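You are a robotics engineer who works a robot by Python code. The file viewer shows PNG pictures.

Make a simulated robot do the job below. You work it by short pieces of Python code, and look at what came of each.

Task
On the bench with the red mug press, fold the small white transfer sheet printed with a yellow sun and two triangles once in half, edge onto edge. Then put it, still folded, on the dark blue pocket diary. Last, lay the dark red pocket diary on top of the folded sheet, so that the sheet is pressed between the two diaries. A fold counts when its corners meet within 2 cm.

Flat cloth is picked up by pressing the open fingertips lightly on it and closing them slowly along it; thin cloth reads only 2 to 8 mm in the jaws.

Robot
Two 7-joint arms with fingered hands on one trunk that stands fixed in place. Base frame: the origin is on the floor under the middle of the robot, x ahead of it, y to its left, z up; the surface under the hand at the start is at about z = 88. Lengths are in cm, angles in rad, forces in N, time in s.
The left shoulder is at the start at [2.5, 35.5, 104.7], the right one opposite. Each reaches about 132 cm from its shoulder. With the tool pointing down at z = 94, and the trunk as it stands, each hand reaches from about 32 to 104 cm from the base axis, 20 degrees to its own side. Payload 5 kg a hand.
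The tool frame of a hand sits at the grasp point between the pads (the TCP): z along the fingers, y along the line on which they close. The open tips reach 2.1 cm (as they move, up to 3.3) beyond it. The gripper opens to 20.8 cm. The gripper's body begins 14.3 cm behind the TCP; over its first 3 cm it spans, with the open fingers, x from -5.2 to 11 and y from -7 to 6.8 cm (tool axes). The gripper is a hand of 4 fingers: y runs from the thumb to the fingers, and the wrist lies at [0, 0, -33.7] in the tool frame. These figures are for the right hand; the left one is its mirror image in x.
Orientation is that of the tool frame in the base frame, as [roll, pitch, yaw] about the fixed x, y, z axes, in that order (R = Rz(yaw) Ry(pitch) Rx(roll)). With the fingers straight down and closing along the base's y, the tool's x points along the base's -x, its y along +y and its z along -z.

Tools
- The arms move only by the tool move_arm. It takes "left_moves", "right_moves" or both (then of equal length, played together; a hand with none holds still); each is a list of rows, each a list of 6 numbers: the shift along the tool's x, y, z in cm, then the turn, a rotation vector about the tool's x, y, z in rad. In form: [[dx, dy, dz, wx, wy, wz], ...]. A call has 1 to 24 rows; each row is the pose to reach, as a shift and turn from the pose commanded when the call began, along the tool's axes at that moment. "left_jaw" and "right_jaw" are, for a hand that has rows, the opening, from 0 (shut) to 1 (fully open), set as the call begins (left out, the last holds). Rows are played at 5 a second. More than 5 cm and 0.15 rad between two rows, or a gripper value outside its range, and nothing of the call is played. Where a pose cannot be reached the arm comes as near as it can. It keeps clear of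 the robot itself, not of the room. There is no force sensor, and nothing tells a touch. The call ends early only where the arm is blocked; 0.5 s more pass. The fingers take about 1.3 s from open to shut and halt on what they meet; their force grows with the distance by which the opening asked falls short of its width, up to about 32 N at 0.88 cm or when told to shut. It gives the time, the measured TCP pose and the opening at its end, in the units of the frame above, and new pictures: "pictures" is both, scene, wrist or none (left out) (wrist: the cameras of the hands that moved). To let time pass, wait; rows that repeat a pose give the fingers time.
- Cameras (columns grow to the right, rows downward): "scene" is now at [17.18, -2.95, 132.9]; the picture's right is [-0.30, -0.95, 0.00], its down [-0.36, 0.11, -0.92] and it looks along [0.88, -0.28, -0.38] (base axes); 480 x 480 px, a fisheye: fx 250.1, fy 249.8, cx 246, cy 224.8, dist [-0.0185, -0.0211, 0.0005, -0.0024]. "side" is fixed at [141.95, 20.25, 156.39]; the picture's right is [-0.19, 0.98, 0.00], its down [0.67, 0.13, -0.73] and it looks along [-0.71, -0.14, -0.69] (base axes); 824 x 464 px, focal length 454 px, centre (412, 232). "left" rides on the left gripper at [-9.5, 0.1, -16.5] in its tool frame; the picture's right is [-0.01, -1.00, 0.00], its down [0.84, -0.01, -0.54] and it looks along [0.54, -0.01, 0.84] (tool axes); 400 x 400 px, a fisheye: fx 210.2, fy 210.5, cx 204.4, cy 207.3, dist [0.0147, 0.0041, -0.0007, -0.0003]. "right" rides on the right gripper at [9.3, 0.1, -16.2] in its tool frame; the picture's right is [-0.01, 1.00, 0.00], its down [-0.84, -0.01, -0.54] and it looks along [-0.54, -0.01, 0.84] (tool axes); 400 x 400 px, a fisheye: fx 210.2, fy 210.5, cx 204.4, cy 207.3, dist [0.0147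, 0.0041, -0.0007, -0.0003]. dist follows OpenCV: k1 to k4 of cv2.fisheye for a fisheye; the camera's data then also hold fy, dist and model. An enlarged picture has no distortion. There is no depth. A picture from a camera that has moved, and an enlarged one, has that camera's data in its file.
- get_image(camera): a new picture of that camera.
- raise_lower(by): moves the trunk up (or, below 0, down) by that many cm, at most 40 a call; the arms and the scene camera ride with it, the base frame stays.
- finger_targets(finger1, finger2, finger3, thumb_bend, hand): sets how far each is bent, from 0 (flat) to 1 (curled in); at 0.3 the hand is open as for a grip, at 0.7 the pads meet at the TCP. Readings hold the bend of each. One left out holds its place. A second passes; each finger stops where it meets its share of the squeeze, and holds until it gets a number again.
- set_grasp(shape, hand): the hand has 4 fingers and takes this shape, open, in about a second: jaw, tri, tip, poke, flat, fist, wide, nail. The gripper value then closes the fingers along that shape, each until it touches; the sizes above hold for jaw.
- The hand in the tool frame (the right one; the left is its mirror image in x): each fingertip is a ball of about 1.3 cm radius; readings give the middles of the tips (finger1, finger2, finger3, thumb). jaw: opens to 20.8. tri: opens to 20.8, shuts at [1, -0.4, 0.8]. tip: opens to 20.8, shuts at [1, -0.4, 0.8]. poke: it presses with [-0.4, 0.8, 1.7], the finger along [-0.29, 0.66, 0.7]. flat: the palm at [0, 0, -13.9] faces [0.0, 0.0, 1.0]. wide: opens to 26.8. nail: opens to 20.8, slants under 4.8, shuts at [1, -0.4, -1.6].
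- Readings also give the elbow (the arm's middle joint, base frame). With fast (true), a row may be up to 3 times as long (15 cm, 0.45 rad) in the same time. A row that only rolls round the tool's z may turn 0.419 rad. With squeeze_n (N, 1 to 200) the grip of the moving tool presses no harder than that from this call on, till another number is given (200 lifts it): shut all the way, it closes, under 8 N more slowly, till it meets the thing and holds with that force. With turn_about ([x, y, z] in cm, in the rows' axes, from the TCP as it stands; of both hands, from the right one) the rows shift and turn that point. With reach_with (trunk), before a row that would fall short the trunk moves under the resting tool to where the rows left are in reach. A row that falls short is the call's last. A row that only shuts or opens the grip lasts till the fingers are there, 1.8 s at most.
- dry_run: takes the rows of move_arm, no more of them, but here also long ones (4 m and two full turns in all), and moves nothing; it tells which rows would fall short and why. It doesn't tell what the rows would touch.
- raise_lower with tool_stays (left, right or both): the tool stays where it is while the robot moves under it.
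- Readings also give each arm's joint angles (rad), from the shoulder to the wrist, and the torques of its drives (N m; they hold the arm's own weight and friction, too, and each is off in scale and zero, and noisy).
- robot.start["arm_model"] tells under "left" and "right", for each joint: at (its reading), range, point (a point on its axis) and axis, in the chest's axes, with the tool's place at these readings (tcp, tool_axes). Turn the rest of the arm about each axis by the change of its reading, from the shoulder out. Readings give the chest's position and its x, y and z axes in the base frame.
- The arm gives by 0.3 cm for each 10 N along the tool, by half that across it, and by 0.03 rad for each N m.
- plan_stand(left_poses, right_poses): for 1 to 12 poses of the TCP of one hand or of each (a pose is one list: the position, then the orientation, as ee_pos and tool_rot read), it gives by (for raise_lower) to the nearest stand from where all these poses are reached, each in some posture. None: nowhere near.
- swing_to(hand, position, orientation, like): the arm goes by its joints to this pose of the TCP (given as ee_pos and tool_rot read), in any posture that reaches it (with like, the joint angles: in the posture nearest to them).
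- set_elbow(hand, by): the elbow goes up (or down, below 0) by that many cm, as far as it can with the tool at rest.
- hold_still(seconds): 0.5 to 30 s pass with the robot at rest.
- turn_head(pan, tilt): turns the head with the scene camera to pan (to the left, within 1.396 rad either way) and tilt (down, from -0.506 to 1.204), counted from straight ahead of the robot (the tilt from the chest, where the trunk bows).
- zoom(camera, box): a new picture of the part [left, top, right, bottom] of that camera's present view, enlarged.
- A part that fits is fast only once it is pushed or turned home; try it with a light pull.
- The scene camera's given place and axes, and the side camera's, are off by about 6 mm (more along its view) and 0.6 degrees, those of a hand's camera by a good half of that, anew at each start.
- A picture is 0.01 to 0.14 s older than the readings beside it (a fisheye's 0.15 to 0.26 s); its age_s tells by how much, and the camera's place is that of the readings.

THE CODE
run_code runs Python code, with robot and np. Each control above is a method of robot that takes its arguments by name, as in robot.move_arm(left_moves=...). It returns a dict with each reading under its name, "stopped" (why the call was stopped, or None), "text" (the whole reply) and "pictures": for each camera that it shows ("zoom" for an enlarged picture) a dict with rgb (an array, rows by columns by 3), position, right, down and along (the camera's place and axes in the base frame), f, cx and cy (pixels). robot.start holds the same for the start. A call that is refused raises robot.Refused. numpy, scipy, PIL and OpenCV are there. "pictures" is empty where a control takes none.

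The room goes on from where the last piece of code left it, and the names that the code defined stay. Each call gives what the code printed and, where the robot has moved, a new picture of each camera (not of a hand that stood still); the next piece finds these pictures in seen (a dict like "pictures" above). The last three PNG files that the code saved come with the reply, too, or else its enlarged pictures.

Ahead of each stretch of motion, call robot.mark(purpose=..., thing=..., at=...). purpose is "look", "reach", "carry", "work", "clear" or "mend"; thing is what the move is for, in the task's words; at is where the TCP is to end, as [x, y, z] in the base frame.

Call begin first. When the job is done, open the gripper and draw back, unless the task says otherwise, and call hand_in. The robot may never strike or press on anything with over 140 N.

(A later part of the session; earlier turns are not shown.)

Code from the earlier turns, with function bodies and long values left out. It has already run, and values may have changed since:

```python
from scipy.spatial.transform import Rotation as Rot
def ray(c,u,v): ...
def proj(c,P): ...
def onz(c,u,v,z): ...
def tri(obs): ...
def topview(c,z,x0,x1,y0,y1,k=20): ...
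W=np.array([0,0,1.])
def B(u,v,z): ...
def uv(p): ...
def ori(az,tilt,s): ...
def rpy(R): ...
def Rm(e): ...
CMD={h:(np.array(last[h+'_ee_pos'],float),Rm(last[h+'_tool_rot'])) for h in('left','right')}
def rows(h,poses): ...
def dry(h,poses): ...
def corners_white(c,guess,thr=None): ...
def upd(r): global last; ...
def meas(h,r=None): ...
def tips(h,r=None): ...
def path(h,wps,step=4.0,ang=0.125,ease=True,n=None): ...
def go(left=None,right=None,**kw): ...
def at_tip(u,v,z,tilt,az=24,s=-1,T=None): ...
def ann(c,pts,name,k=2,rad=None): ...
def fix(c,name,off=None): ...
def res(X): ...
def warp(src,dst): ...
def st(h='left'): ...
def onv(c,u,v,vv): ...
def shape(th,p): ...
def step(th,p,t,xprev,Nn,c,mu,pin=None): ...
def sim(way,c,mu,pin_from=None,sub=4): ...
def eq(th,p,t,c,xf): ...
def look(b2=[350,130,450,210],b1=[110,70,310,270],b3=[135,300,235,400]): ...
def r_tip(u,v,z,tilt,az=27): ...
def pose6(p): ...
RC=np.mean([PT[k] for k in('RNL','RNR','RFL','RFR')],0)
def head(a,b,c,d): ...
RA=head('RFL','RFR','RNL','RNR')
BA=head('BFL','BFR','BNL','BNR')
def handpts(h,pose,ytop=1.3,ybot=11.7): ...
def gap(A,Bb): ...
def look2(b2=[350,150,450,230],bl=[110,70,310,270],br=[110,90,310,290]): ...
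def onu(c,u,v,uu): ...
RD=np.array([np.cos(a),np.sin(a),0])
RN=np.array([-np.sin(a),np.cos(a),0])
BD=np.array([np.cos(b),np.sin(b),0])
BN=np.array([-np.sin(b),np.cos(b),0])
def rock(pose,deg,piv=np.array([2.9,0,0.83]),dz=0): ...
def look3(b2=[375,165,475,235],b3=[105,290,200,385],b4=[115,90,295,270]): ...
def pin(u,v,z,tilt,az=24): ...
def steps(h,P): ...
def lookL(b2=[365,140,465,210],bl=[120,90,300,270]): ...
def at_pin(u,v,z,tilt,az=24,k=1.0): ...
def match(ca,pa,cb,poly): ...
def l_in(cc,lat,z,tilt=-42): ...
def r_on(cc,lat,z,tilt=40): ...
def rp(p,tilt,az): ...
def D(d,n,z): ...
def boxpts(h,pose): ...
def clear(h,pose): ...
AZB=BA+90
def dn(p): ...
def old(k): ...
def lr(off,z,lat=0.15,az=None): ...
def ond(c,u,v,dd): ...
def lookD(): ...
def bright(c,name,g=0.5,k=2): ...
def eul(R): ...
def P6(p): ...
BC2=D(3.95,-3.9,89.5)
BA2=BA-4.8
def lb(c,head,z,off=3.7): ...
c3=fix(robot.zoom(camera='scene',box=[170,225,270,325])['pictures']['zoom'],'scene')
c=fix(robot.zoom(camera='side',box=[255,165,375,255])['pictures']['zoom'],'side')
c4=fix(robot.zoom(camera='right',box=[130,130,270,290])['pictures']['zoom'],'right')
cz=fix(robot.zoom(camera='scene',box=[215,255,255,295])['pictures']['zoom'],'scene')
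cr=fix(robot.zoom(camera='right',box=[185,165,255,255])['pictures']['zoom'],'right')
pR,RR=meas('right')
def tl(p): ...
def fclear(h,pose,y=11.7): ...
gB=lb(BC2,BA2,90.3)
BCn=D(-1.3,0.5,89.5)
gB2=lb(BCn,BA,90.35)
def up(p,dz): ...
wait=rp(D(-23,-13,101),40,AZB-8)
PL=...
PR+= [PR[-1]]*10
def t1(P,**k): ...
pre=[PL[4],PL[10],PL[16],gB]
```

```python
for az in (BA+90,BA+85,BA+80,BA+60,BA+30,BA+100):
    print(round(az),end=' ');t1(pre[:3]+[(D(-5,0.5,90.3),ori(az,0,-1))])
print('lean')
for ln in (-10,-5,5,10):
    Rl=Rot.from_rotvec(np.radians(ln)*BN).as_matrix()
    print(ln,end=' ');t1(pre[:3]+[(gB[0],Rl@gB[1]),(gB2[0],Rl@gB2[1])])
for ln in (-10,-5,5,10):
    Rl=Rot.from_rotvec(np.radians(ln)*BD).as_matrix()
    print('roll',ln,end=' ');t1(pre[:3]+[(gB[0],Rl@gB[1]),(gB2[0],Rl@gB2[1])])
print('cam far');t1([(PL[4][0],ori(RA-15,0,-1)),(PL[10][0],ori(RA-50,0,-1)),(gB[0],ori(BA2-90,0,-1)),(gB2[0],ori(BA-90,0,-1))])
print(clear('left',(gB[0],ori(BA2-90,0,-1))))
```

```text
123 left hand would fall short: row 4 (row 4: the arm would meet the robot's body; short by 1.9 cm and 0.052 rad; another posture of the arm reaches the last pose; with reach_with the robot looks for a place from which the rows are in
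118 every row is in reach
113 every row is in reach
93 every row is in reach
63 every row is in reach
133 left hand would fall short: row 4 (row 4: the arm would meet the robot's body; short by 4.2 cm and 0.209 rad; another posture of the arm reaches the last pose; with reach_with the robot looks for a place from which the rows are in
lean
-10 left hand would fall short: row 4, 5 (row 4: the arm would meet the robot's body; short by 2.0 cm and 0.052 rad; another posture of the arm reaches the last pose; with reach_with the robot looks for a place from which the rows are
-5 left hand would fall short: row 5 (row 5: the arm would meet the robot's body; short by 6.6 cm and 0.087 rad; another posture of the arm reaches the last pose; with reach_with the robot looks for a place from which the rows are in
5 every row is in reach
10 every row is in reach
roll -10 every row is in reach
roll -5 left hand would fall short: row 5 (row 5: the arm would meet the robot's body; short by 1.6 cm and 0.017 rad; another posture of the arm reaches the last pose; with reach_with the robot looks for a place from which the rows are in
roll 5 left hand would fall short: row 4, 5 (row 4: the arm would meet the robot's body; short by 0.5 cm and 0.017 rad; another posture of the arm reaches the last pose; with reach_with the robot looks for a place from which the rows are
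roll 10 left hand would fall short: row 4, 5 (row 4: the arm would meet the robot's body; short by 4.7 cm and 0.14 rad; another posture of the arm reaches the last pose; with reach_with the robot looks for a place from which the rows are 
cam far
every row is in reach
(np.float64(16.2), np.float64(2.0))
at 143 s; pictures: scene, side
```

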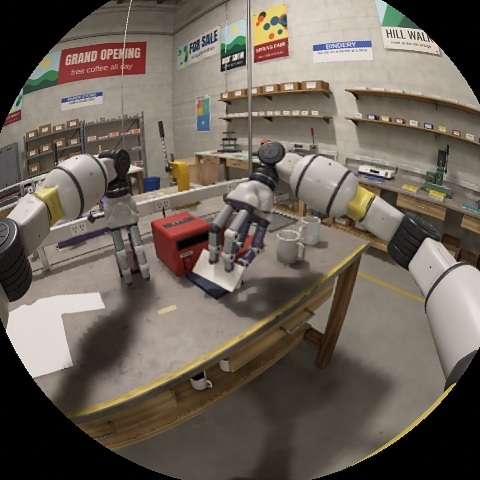

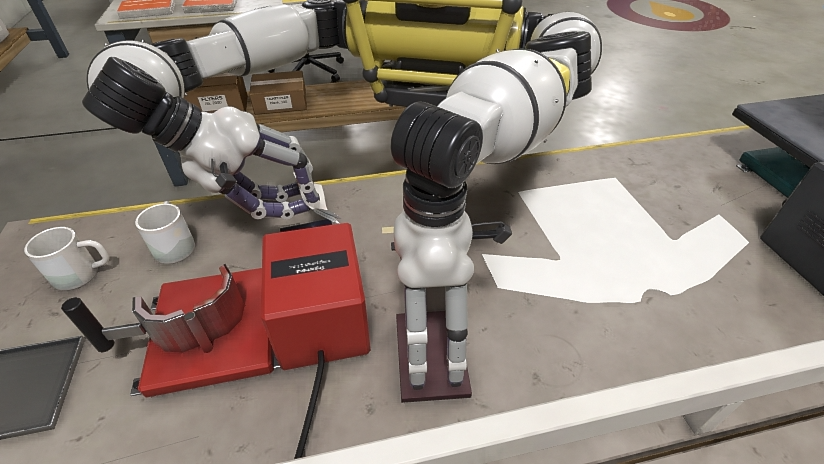

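```python
BA2=BA-5.15;BC2=D(3.93,-3.88,89.5)
gB=lb(BC2,BA2,90.35);BCn=D(-1.2,0.5,89.5);gB2=lb(BCn,BA2-0.5,90.5)
wait=rp(D(-20,-11.5,100.5),40,AZB-8)
PL=path('left',[(np.array([89,14,97.0]),ori(RA+18,0,-1)),(np.array([78,3,98]),ori(RA+62,0,-1)),(D(-0.9,-2.0,95.5),ori(BA2+86,0,-1)),up(gB,2.0),gB],n=21)
PR=path('right',[rp(D(-11,-5,99.8),41,AZB-3),wait],n=10);PR+= [PR[-1]]*11
print(steps('left',PL),steps('right',PR))
print(min(fclear('left',a,8.6)[0] for a in PL),min(fclear('left',a,8.6)[1] for a in PL),min(min(clear('right',b)) for b in PR),min(gap(handpts('left',a,8.6,8.6),handpts('right',b,1.3,1.3)) for a,b in zip(PL+[gB2],PR+[wait])))
t=robot.dry_run(left_moves=rows('left',PL+[gB2,up(gB2,6)]),right_moves=rows('right',PR+[wait,wait]))['text'];print(t)
if 'short' not in t:
    robot.mark(purpose='mend',thing='dark blue pocket diary, back to its place',at=gB[0].tolist())
    r=go(left=PL,right=PR,left_jaw=0.7)
    print(np.round([dn(B(*q)) for q in tips('left')],2))
    cl=fix(robot.zoom(camera='left',box=[80,40,330,290])['pictures']['zoom'],'left')
    c3=fix(robot.zoom(camera='scene',box=[170,235,290,335])['pictures']['zoom'],'scene')
    bright(cl,'a.png',0.7);bright(c3,'b.png',0.8)
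```

```text
(np.float64(3.22), 0.098) (np.float64(2.42), 0.019)
4.9 2.7 7.5 7.970245982293947
every row is in reach
left fingertips at the last pose, as now bent (base frame): [[74.5, -25.3, 95.7], [79.6, -22.6, 95.7], [68.8, -1.9, 95.7], [63.6, -4.6, 95.7]]
right fingertips at the last pose, as now bent (base frame): [[68.5, -32.2, 99.8], [63.2, -34.6, 99.9], [62.3, -32.7, 101.3], [67.6, -30.2, 101.3]]
left t 148.0 tcp uvz [ 65.71 -45.19  90.57] err [-0.13 -0.12  0.22] rot err [0.0, -0.002, -0.002] open 14.45
right t 148.0 tcp uvz [ 46.55 -56.87 100.98] err [ 0.2  -0.   -0.09] rot err [-0.0, 0.002, 0.006] open 1.09
[[ -3.61 -11.9   89.76]
 [  2.21 -12.44  89.78]
 [  3.77   4.68  89.77]
 [ -2.09   5.11  89.79]]
at 148 s; pictures: scene, right, left, side, a.png, b.png
```

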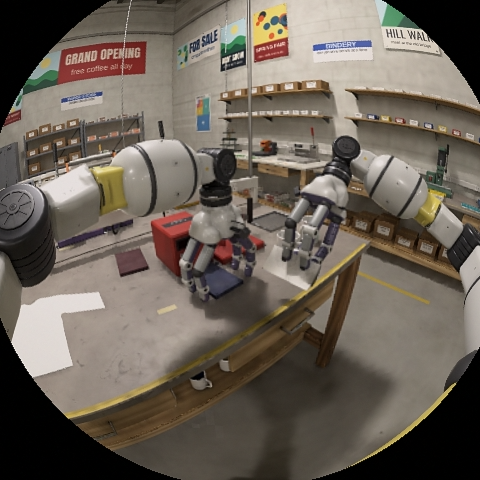

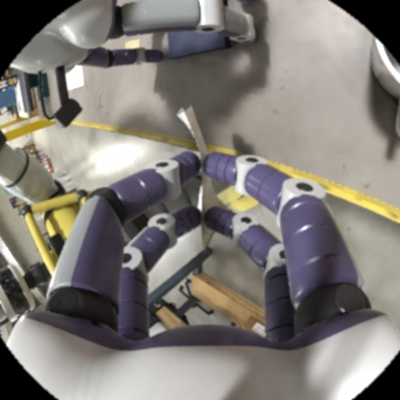

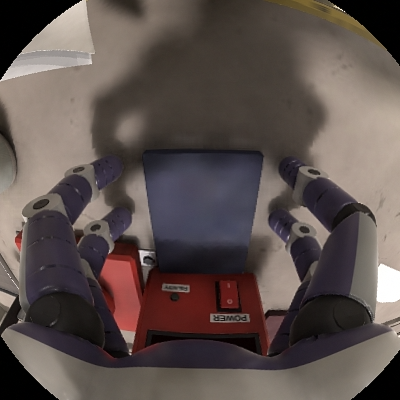

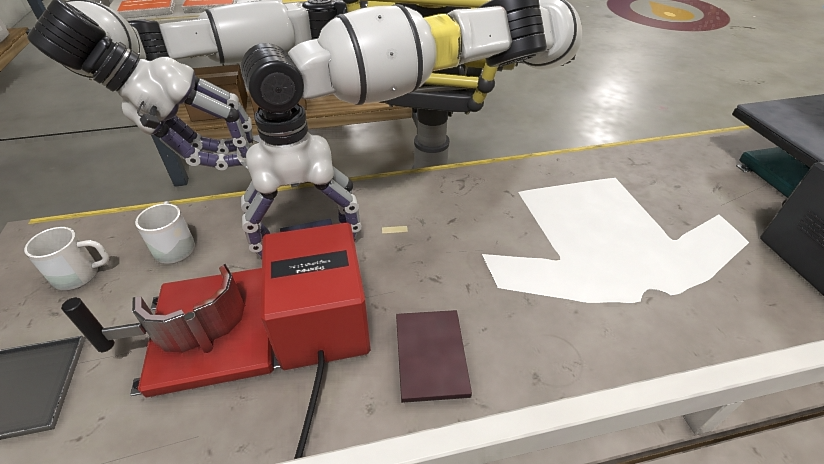

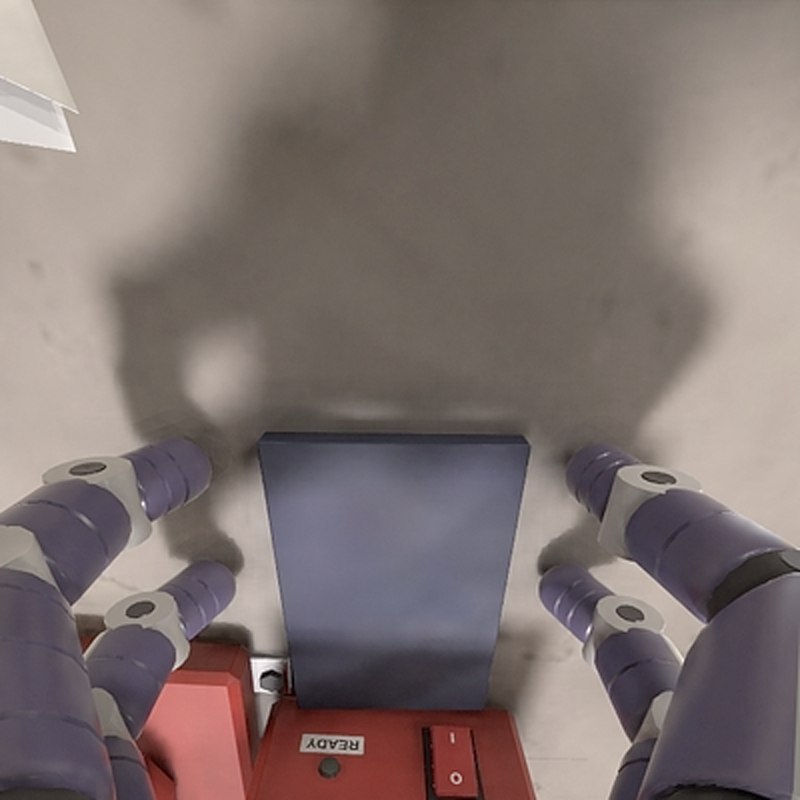

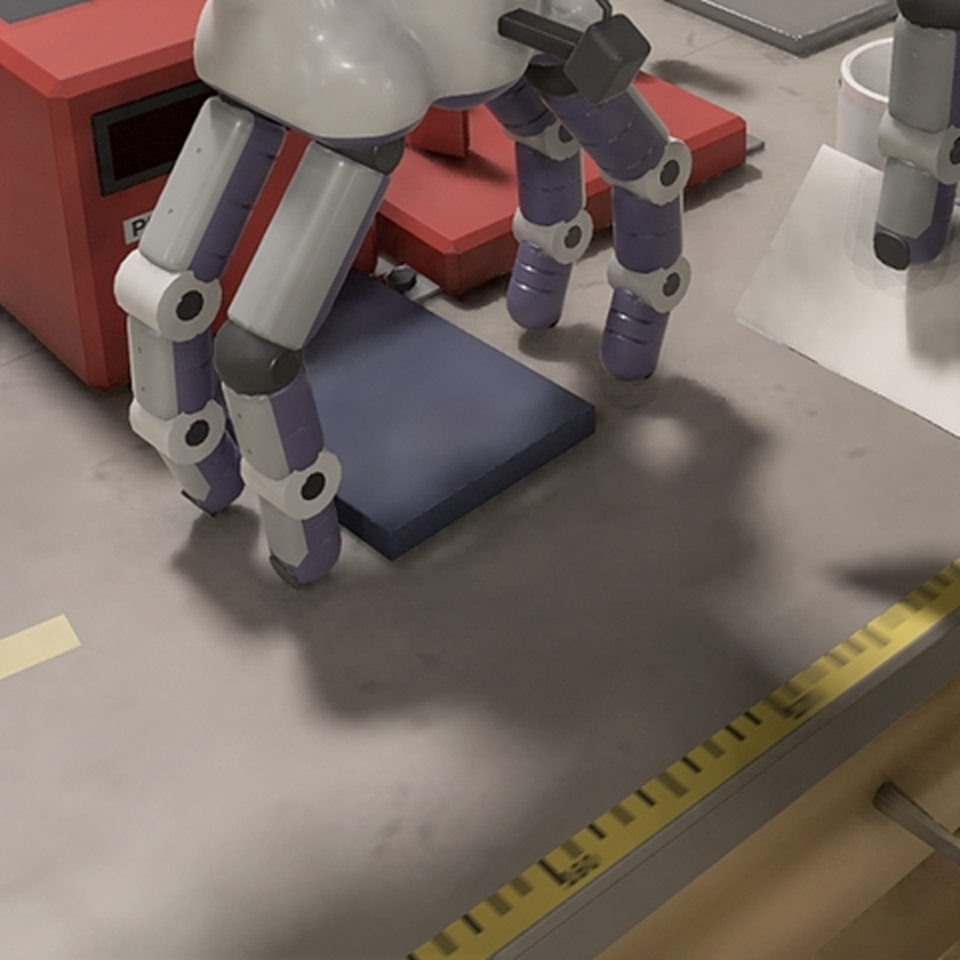

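```python
robot.mark(purpose='mend',thing='dark blue pocket diary, back to its place',at=gB2[0].tolist())
g1=(gB[0]+0.2*BD+0.1*BN-0.27*W,gB[1])
r=go(left=[g1]*5,left_jaw=0.3,squeeze_n=14)
print(np.round([dn(B(*q)) for q in tips('left')],2))
if 9.8<r['left_opening']<11.5:
    g2=(g1[0]+(BCn-BC2)+0.08*W,gB2[1])
    P=path('left',[(g1[0]-1.6*BD+0.6*BN+0.15*W,g1[1]),g2],n=7)
    r=go(left=P)
    print(np.round([dn(B(*q)) for q in tips('left')],2))
cl=fix(robot.zoom(camera='left',box=[80,60,330,310])['pictures']['zoom'],'left')
c3=fix(robot.zoom(camera='scene',box=[160,235,280,335])['pictures']['zoom'],'scene')
bright(cl,'a.png',0.7);bright(c3,'b.png',0.8)
```

```text
left t 149.4 tcp uvz [ 65.79 -44.96  90.34] err [-0.23 -0.01  0.26] rot err [0.0, -0.002, -0.002] open 10.6
[[-3.19 -9.34 89.53]
 [ 2.63 -9.89 89.52]
 [ 3.69  2.94 89.55]
 [-2.15  3.64 89.55]]
left t 151.3 tcp uvz [ 60.   -41.52  90.41] err [-0.25 -0.07  0.25] rot err [-0.0, -0.001, -0.002] open 10.58
[[-8.41 -4.99 89.6 ]
 [-2.64 -5.59 89.53]
 [-1.42  7.23 89.62]
 [-7.25  7.98 89.62]]
at 151 s; pictures: scene, left, side, a.png, b.png
```

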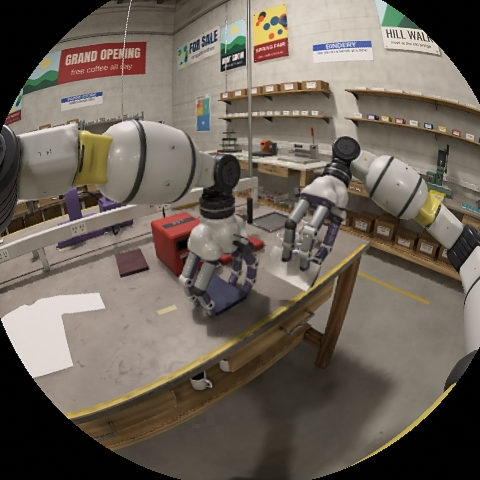

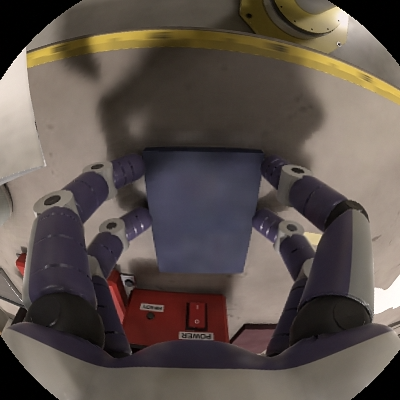

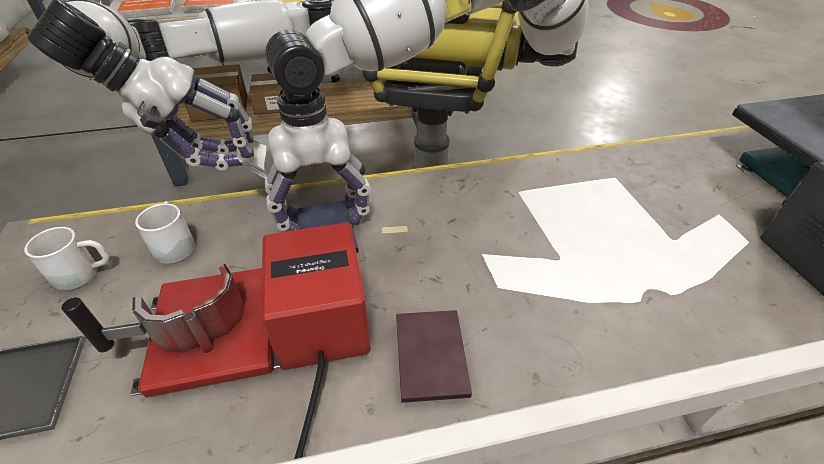

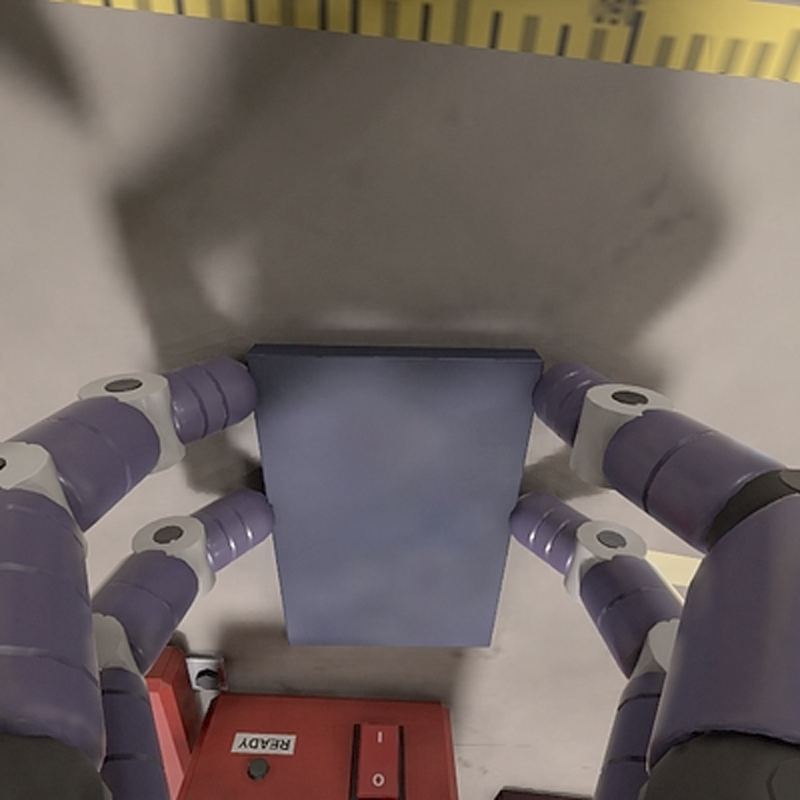

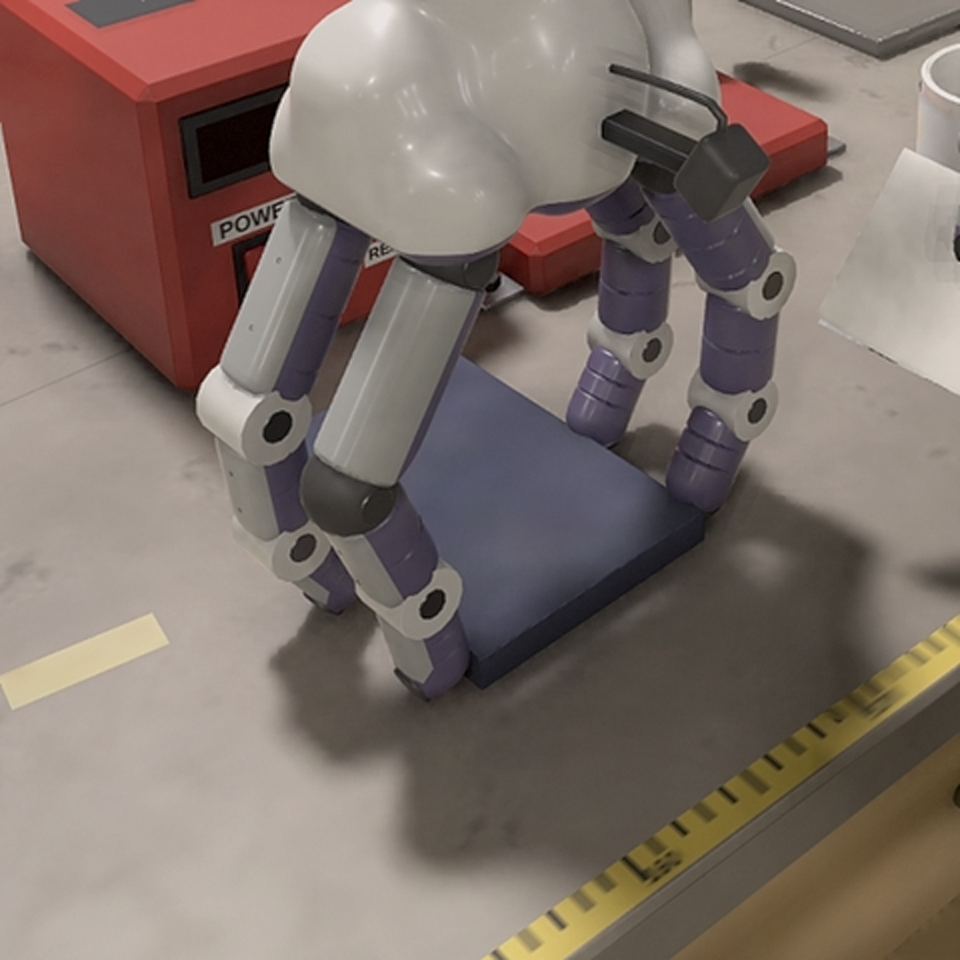

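```python
K={nm:onz(cl,u/2,v/2,89.5) for nm,(u,v) in dict(nr=(246,357),nl=(544,362),fr=(288,644),fl=(492,647)).items()}
for k,p in K.items(): print(k,dn(p))
print('scene nl',dn(onz(c3,484/2,688/2,88.05)),dn(onz(c3,484/2,657/2,89.5)),'nr',dn(onz(c3,703/2,512/2,89.5)),dn(onz(c3,704/2,538/2,88.05)))
EC=np.mean(list(K.values()),0);e=(K['fr']+K['fl']-K['nr']-K['nl']);EA=np.degrees(np.arctan2(e[1],e[0]));print(dn(EC),EA,np.linalg.norm(e)/2,np.linalg.norm(K['fl']-K['fr']),np.linalg.norm(K['nl']-K['nr']))
cs=fix(robot.zoom(camera='side',box=[380,295,490,415])['pictures']['zoom'],'side');bright(cs,'a.png',0.7,2)
cz=fix(robot.zoom(camera='scene',box=[262,235,332,305])['pictures']['zoom'],'scene');bright(cz,'b.png',0.9,2)
cr=fix(robot.zoom(camera='right',box=[150,95,270,255])['pictures']['zoom'],'right');bright(cr,'c.png',0.9,2)
```

```text
nr [-9.42 -3.86 89.5 ]
nl [-8.29  7.22 89.5 ]
fr [ 6.48 -5.54 89.5 ]
fl [ 7.76  5.67 89.5 ]
scene nl [-8.34  6.69 88.05] [-8.45  6.69 89.5 ] nr [-9.53 -4.04 89.5 ] [-9.4  -4.25 88.05]
[-0.87  0.87 89.5 ] 27.517431322483528 16.05459654671018 11.278530722613782 11.13354567311962
at 151 s; pictures: a.png, b.png, c.png
```

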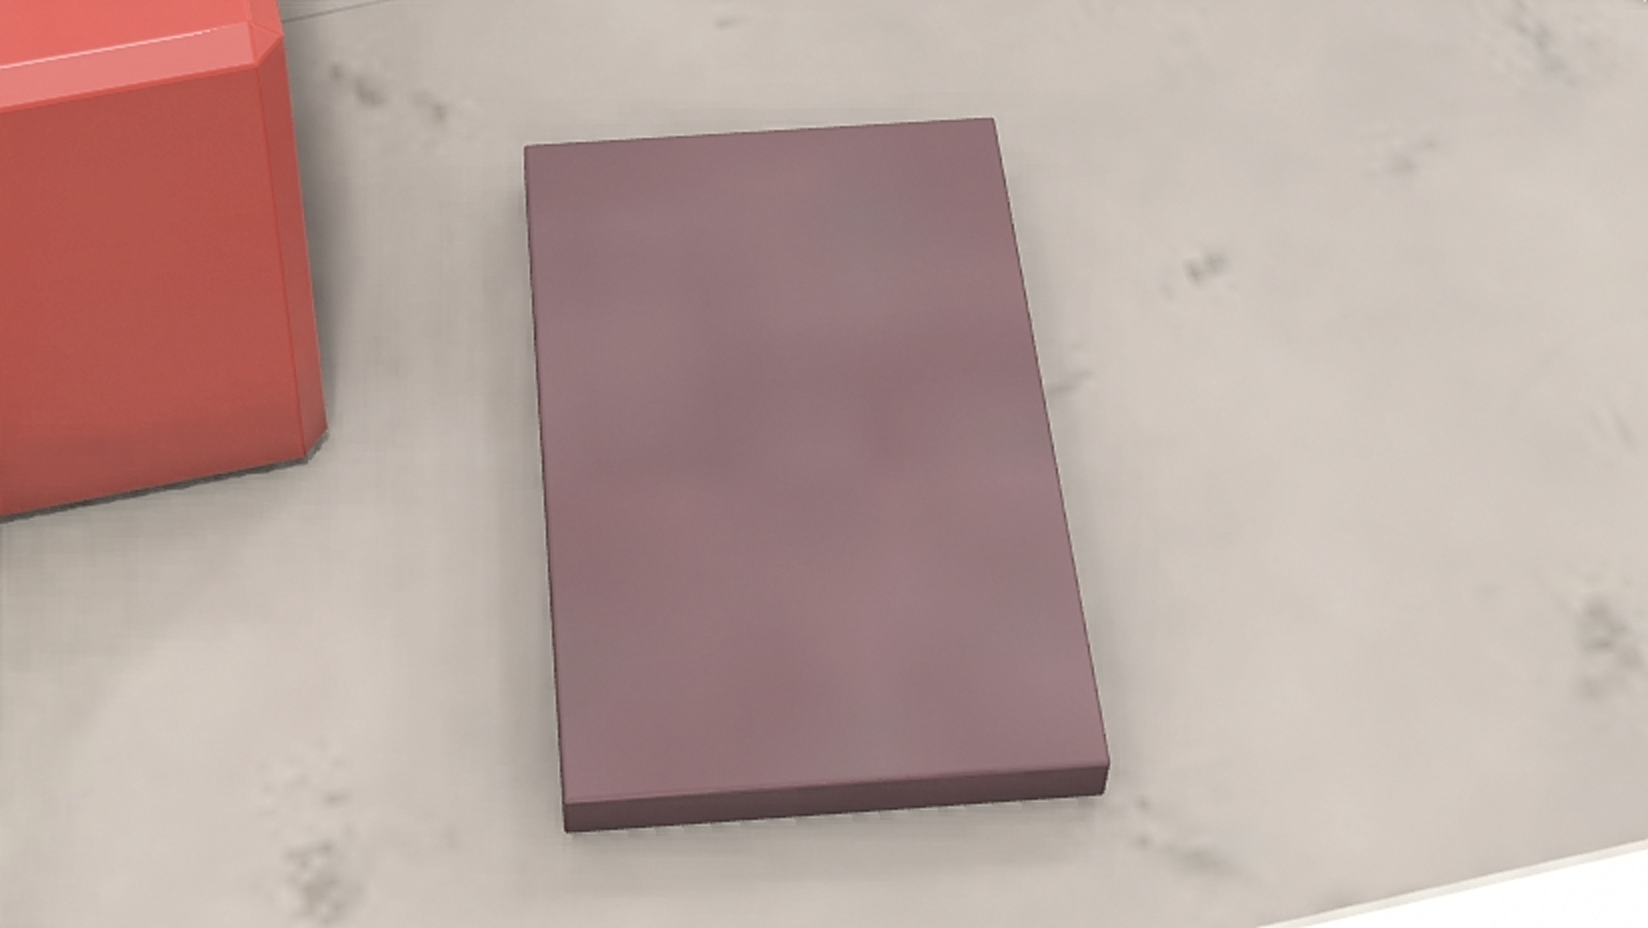

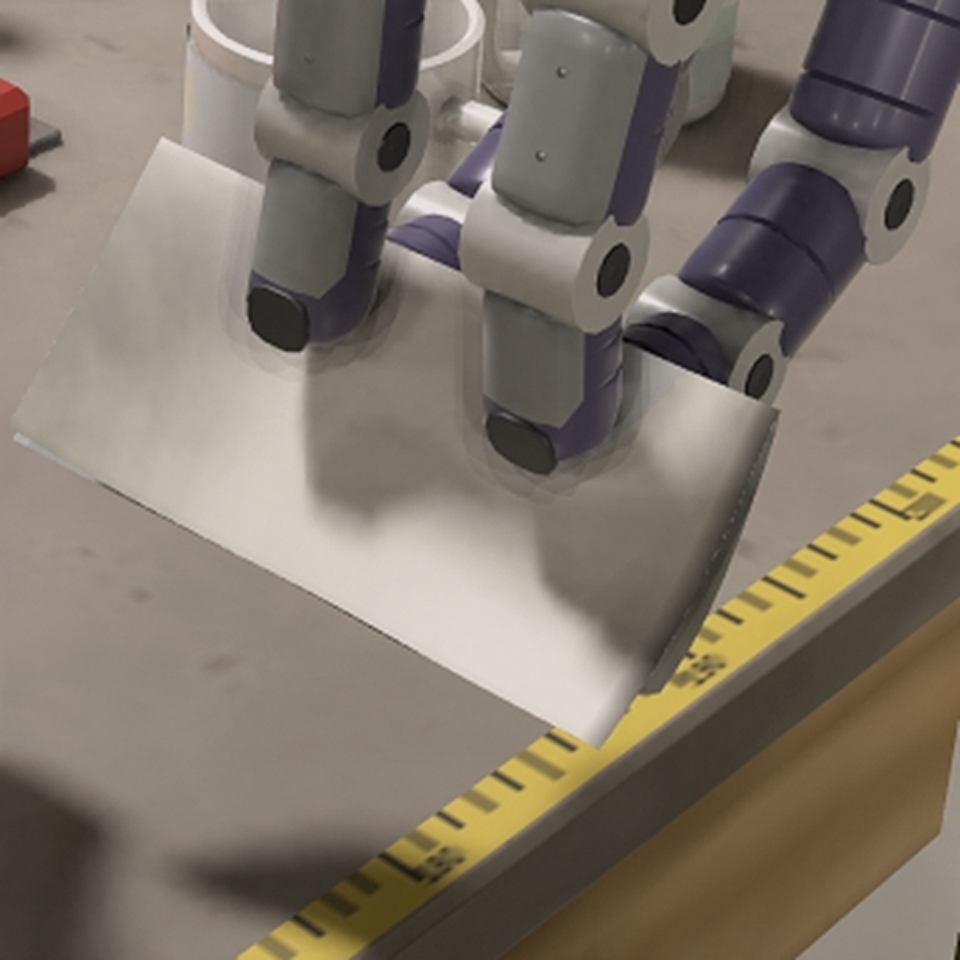

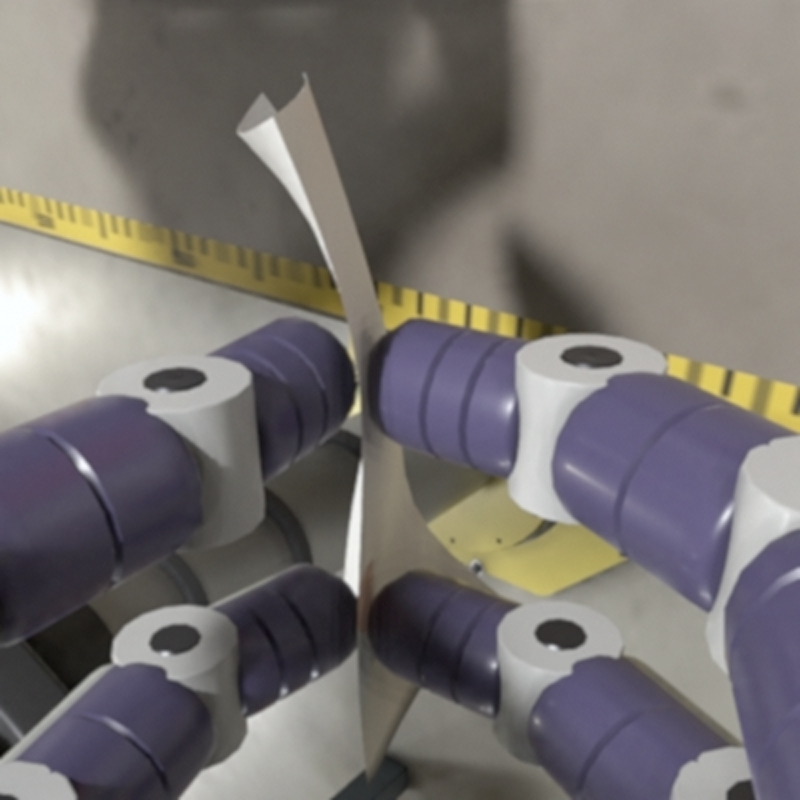

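```python
EC=D(-0.95,0.72,89.5);EA=27.5;AZE=EA+90
ED=np.array([np.cos(np.radians(EA)),np.sin(np.radians(EA)),0]);EN=np.cross(W,ED)
def E(d,n,z):
    p=EC+d*ED+n*EN;p[2]=z;return p
def en(p): q=p-EC;return np.round([q@ED,q@EN,p[2]],2)
KR={nm:onz(cs,u/2,v/2,89.39) for nm,(u,v) in dict(nr=(525,146),nl=(994,118),fr=(564,802),fl=(1109,763)).items()}
for k,p in KR.items(): print(k,round((p-RC)@RD,2),round((p-RC)@RN,2))
l0=CMD['left']
hov=lr(7.0,93.0,lat=0.0)
PL=[l0]+path('left',[(l0[0]+3.5*W+0.3*EN,l0[1]),(np.array([74,-3,97.5]),ori(RA+72,0,-1)),(np.array([84,11,97.0]),ori(RA+25,0,-1)),hov],n=20)+[hov]*3
PR=[CMD['right']]*4+path('right',[rp(E(-12,-2,100.3),43,AZE-1),rp(E(-5,5.2,98.3),46,AZE),rp(E(-1.6,6.0,96.1),48,AZE)],n=12)
sv=CMD['right'];CMD['right']=PR[-1]
PR+=path('right',[rp(E(-0.7,3.6,95.15),48,AZE),rp(E(-0.2,1.3,94.4),46,AZE),rp(E(0.05,-0.4,93.6),43.5,AZE)],n=8,ease=False)
CMD['right']=sv
print(steps('left',PL),steps('right',PR),len(PL),len(PR))
SH=np.array([[-5.23,3.73,4.9],[-6.63,-0.3,-0.88],[-6.61,-1.19,6.37],[7.68,-2.47,6.26],[8,-1.57,6.43],[8.11,-1.66,-0.78],[0.7,-0.8,6.4]])
def shp(p): return (SH@p[1].T+p[0],np.zeros(len(SH)))
for a,b in zip(PL,PR): print(en(a[0]),fclear('left',a,8.3),clear('right',b),round(gap(handpts('left',a,8.3,8.3),handpts('right',b,1.3,1.3)),1),round(gap(handpts('left',a,8.3,8.3),shp(b)),1),en(shp(b)[0][0]))
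t=robot.dry_run(left_moves=rows('left',PL),right_moves=rows('right',PR))['text'];print(t)
```

```text
nr -9.38 -5.48
nl -9.41 5.53
fr 6.67 -5.45
fl 6.62 5.54
(np.float64(3.11), 0.103) (np.float64(2.85), 0.021) 24 24
[-3.74 -0.16 90.16] [11.5, 8.7] (np.float64(10.7), np.float64(26.5)) 8.3 2.6 [-23.76 -14.21  94.92]
[-3.79 -0.09 91.72] [12.1, 8.8] (np.float64(10.7), np.float64(26.5)) 7.8 2.5 [-23.76 -14.21  94.92]
[-3.71  0.19 93.85] [12.2, 9.1] (np.float64(10.7), np.float64(26.5)) 7.6 2.5 [-23.76 -14.21  94.92]
[-3.06  1.09 95.11] [12.0, 9.9] (np.float64(10.7), np.float64(26.5)) 8.1 2.7 [-23.76 -14.21  94.92]
[-1.85  2.65 96.13] [10.8, 10.6] (np.float64(10.5), np.float64(25.7)) 8.5 3.3 [-23.35 -13.17  94.92]
[-0.3   4.54 96.88] [9.8, 11.3] (np.float64(10.3), np.float64(24.2)) 8.7 3.5 [-22.48 -11.13  94.91]
[ 1.37  6.45 97.34] [9.2, 12.3] (np.float64(10.3), np.float64(22.3)) 8.5 3.4 [-21.35  -8.65  94.88]
[ 2.92  8.07 97.5 ] [9.0, 13.2] (np.float64(10.7), np.float64(20.4)) 8.2 3.2 [-20.18  -6.23  94.83]
[ 4.44  9.44 97.49] [8.9, 14.2] (np.float64(11.5), np.float64(18.6)) 7.9 2.8 [-18.99  -3.85  94.77]
[ 6.16 10.79 97.47] [8.8, 15.2] (np.float64(12.6), np.float64(17.0)) 7.8 2.7 [-17.79  -1.52  94.68]
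[ 8.03 12.07 97.43] [7.9, 16.4] (np.float64(13.4), np.float64(15.1)) 7.6 2.6 [-16.21   0.77  94.41]
[10.02 13.25 97.38] [7.1, 17.6] (np.float64(14.1), np.float64(13.1)) 7.3 2.3 [-14.28   2.85  93.9 ]
[12.08 14.26 97.31] [6.4, 18.8] (np.float64(14.6), np.float64(11.0)) 7.4 2.4 [-12.26   4.57  93.22]
[14.17 15.06 97.22] [6.1, 20.1] (np.float64(14.4), np.float64(8.8)) 7.2 2.9 [-10.34   5.79  92.35]
[16.27 15.61 97.12] [6.1, 21.2] (np.float64(13.5), np.float64(6.6)) 7.2 3.8 [-8.56  6.29 91.19]
[18.32 15.86 96.99] [6.4, 22.2] (np.float64(13.0), np.float64(5.4)) 8.2 4.5 [-7.63  6.41 90.52]
[20.58 15.78 96.56] [6.7, 22.9] (np.float64(12.2), np.float64(5.0)) 10.1 5.9 [-7.3   5.66 90.2 ]
[23.17 15.4  95.68] [7.1, 23.4] (np.float64(11.4), np.float64(4.6)) 12.4 7.9 [-7.01  4.88 89.89]
[25.98 14.75 94.52] [7.1, 23.1] (np.float64(10.6), np.float64(4.2)) 14.9 10.2 [-6.75  4.1  89.6 ]
[28.29 14.05 93.51] [6.1, 22.0] (np.float64(10.0), np.float64(3.9)) 17.0 12.3 [-6.54  3.22 89.33]
[29.46 13.65 93.  ] [5.8, 21.5] (np.float64(9.5), np.float64(3.7)) 18.2 13.4 [-6.36  2.31 89.07]
[29.46 13.65 93.  ] [5.8, 21.5] (np.float64(9.0), np.float64(3.5)) 18.4 13.7 [-6.21  1.41 88.77]
[29.46 13.65 93.  ] [5.8, 21.5] (np.float64(8.7), np.float64(3.4)) 18.7 14.0 [-6.08  0.49 88.41]
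[29.46 13.65 93.  ] [5.8, 21.5] (np.float64(8.4), np.float64(3.5)) 19.1 14.3 [-5.98 -0.43 88.01]
every row is in reach
left fingertips at the last pose, as now bent (base frame): [[88.1, 15.2, 92.3], [89.7, 9.6, 92.3], [102.1, 13.1, 92.3], [100.7, 18.8, 92.3]]
right fingertips at the last pose, as now bent (base frame): [[77.9, -11.7, 92.9], [72.7, -14.3, 92.9], [71.8, -12.6, 94.4], [76.9, -9.9, 94.4]]
at 151 s; pictures: scene, side
```

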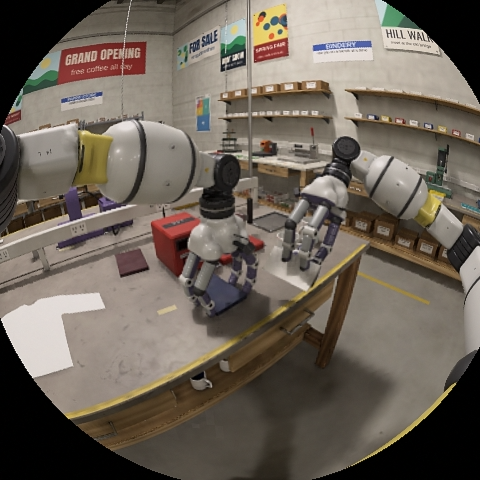

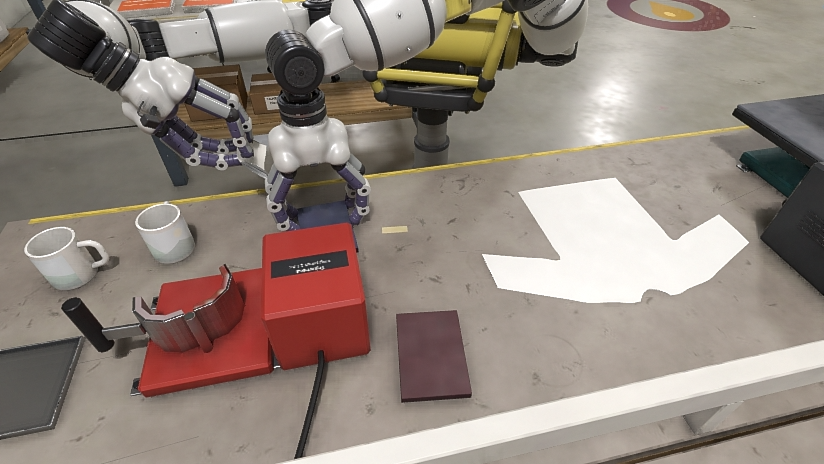

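```python
PL=[l0]*2+path('left',[(l0[0]+3.5*W+0.3*EN,l0[1]),(np.array([74,-3,97.5]),ori(RA+72,0,-1)),(np.array([84,11,97.0]),ori(RA+25,0,-1)),hov],n=18)+[hov]*4
PR=[CMD['right']]*6+path('right',[rp(E(-12,-2,100.3),43,AZE-1),rp(E(-5,5.2,98.3),46,AZE),rp(E(-1.6,6.0,96.1),48,AZE)],n=10)
sv=CMD['right'];CMD['right']=PR[-1]
PR+=path('right',[rp(E(-0.7,3.6,95.15),48,AZE),rp(E(-0.2,1.3,94.4),46,AZE),rp(E(0.05,-0.4,93.6),43.5,AZE)],n=8,ease=False)
CMD['right']=sv
print(steps('left',PL),steps('right',PR),len(PL),len(PR),[round(gap(handpts('left',a,8.3,8.3),shp(b)),1) for a,b in zip(PL,PR)])
robot.mark(purpose='carry',thing='folded transfer sheet onto the dark blue pocket diary',at=PR[-1][0].tolist())
r=go(left=PL,right=PR,left_jaw=0.64)
def lookE():
    a=fix(robot.zoom(camera='scene',box=[185,255,260,325])['pictures']['zoom'],'scene')
    b=fix(robot.zoom(camera='side',box=[270,180,380,245])['pictures']['zoom'],'side')
    d=fix(robot.zoom(camera='right',box=[130,90,290,270])['pictures']['zoom'],'right')
    bright(a,'a.png',0.8);bright(b,'b.png',1.1,1.5);bright(d,'c.png',0.8)
    return a,b,d
c3,c,c4=lookE()
```

```text
(np.float64(3.42), 0.115) (np.float64(3.49), 0.022) 24 24 [2.6, 2.6, 2.5, 2.4, 3.0, 5.1, 6.7, 6.8, 6.0, 5.5, 5.2, 4.8, 4.3, 4.4, 4.5, 5.4, 7.4, 9.9, 12.1, 13.3, 13.4, 13.7, 14.0, 14.3]
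left t 157.4 tcp uvz [ 92.28 -25.69  93.08] err [-0.26 -0.06  0.08] rot err [-0.001, -0.002, -0.004] open 13.44
right t 157.4 tcp uvz [ 63.39 -42.3   94.04] err [ 0.11 -0.11 -0.09] rot err [-0.001, -0.001, 0.003] open 1.09
at 158 s; pictures: scene, right, left, side, a.png, b.png, c.png
```

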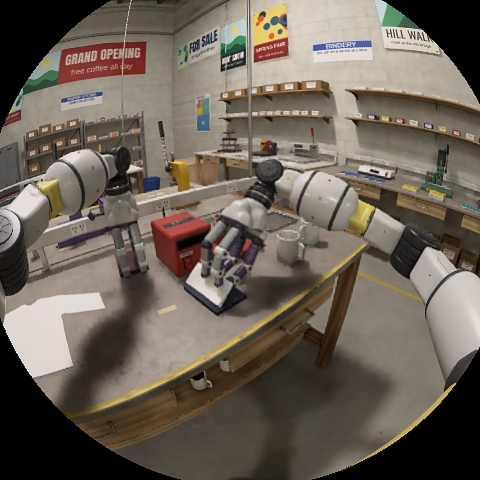

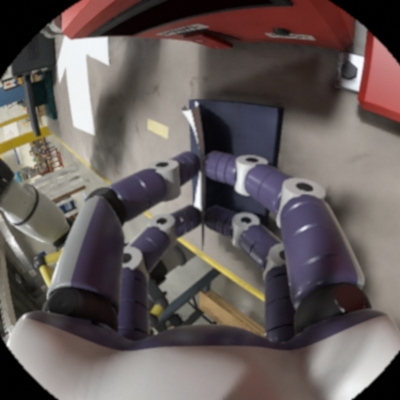

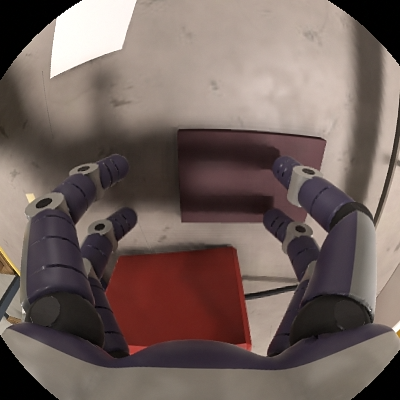

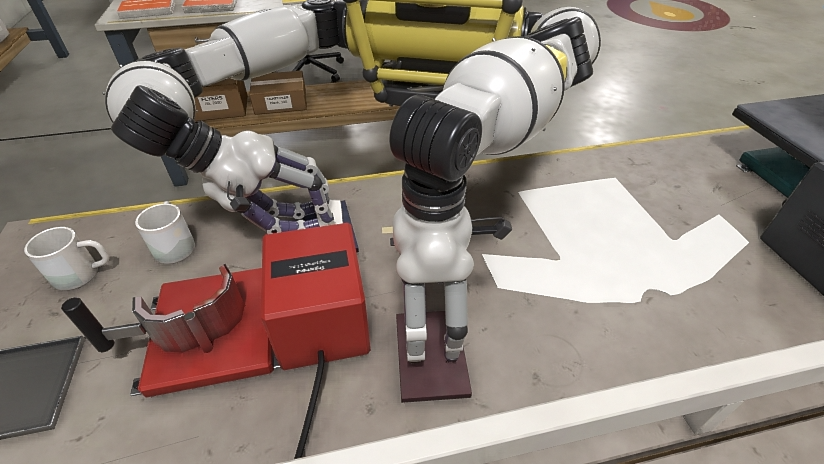

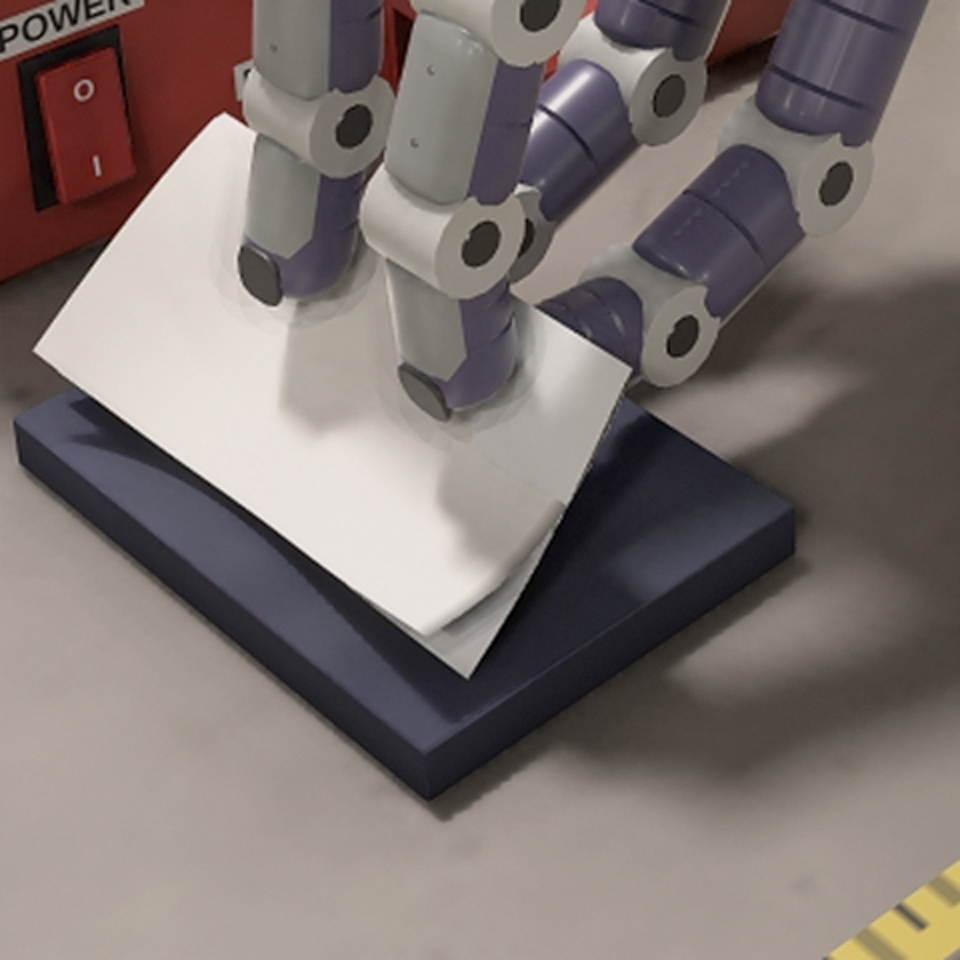

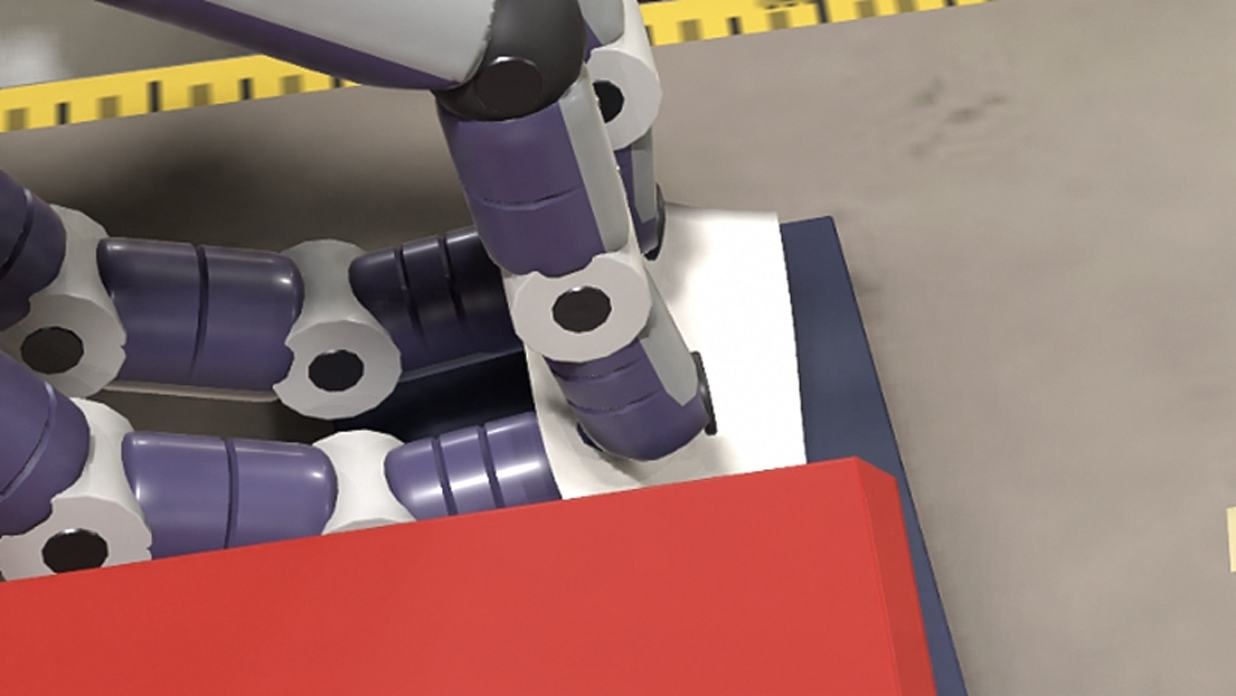

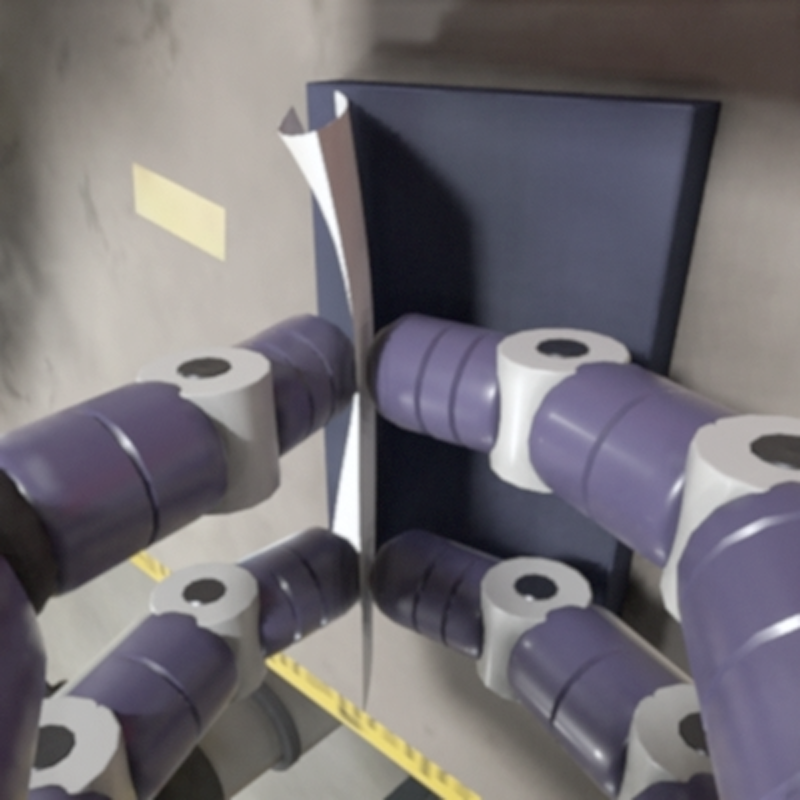

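```python
fin=rp(E(0.15,-2.2,92.1),40,AZE)
robot.mark(purpose='carry',thing='folded transfer sheet onto the dark blue pocket diary',at=fin[0].tolist())
r=go(right=path('right',[rp(E(0.1,-1.4,92.9),42,AZE),fin],n=4,ease=False))
robot.mark(purpose='reach',thing='dark red pocket diary',at=lr(6.2,88.4)[0].tolist())
r=upd(robot.set_grasp(shape='wide',hand='left'))
print(r['left_opening'],r['left_fingertips'],r['left_bend'])
def rd(p): q=p-RC;return np.round([q@RD,q@RN,p[2]],2)
print([rd(B(*q)) for q in tips('left')])
print([en(B(*q)) for q in tips('right')])
c3,c,c4=lookE()
```

```text
right t 159.1 tcp uvz [ 63.81 -43.85  92.49] err [ 0.31  0.1  -0.18] rot err [0.002, 0.003, 0.005] open 1.09
22.94 [[-2.91, 14.85, -1.08], [2.91, 14.78, -1.12], [2.91, -14.68, -1.05], [-2.93, -14.22, -0.84]] [0.11, 0.12, 0.12, 0.33]
[array([-22.03,   2.92,  94.09]), array([-21.99,  -2.9 ,  94.14]), array([ 7.47, -3.02, 94.12]), array([ 7.04,  2.83, 93.9 ])]
[array([ 2.45, -3.28, 91.32]), array([-3.42, -3.28, 91.5 ]), array([-3.39, -1.14, 92.85]), array([ 2.36, -1.01, 92.85])]
at 160 s; pictures: scene, right, left, side, a.png, b.png, c.png
```

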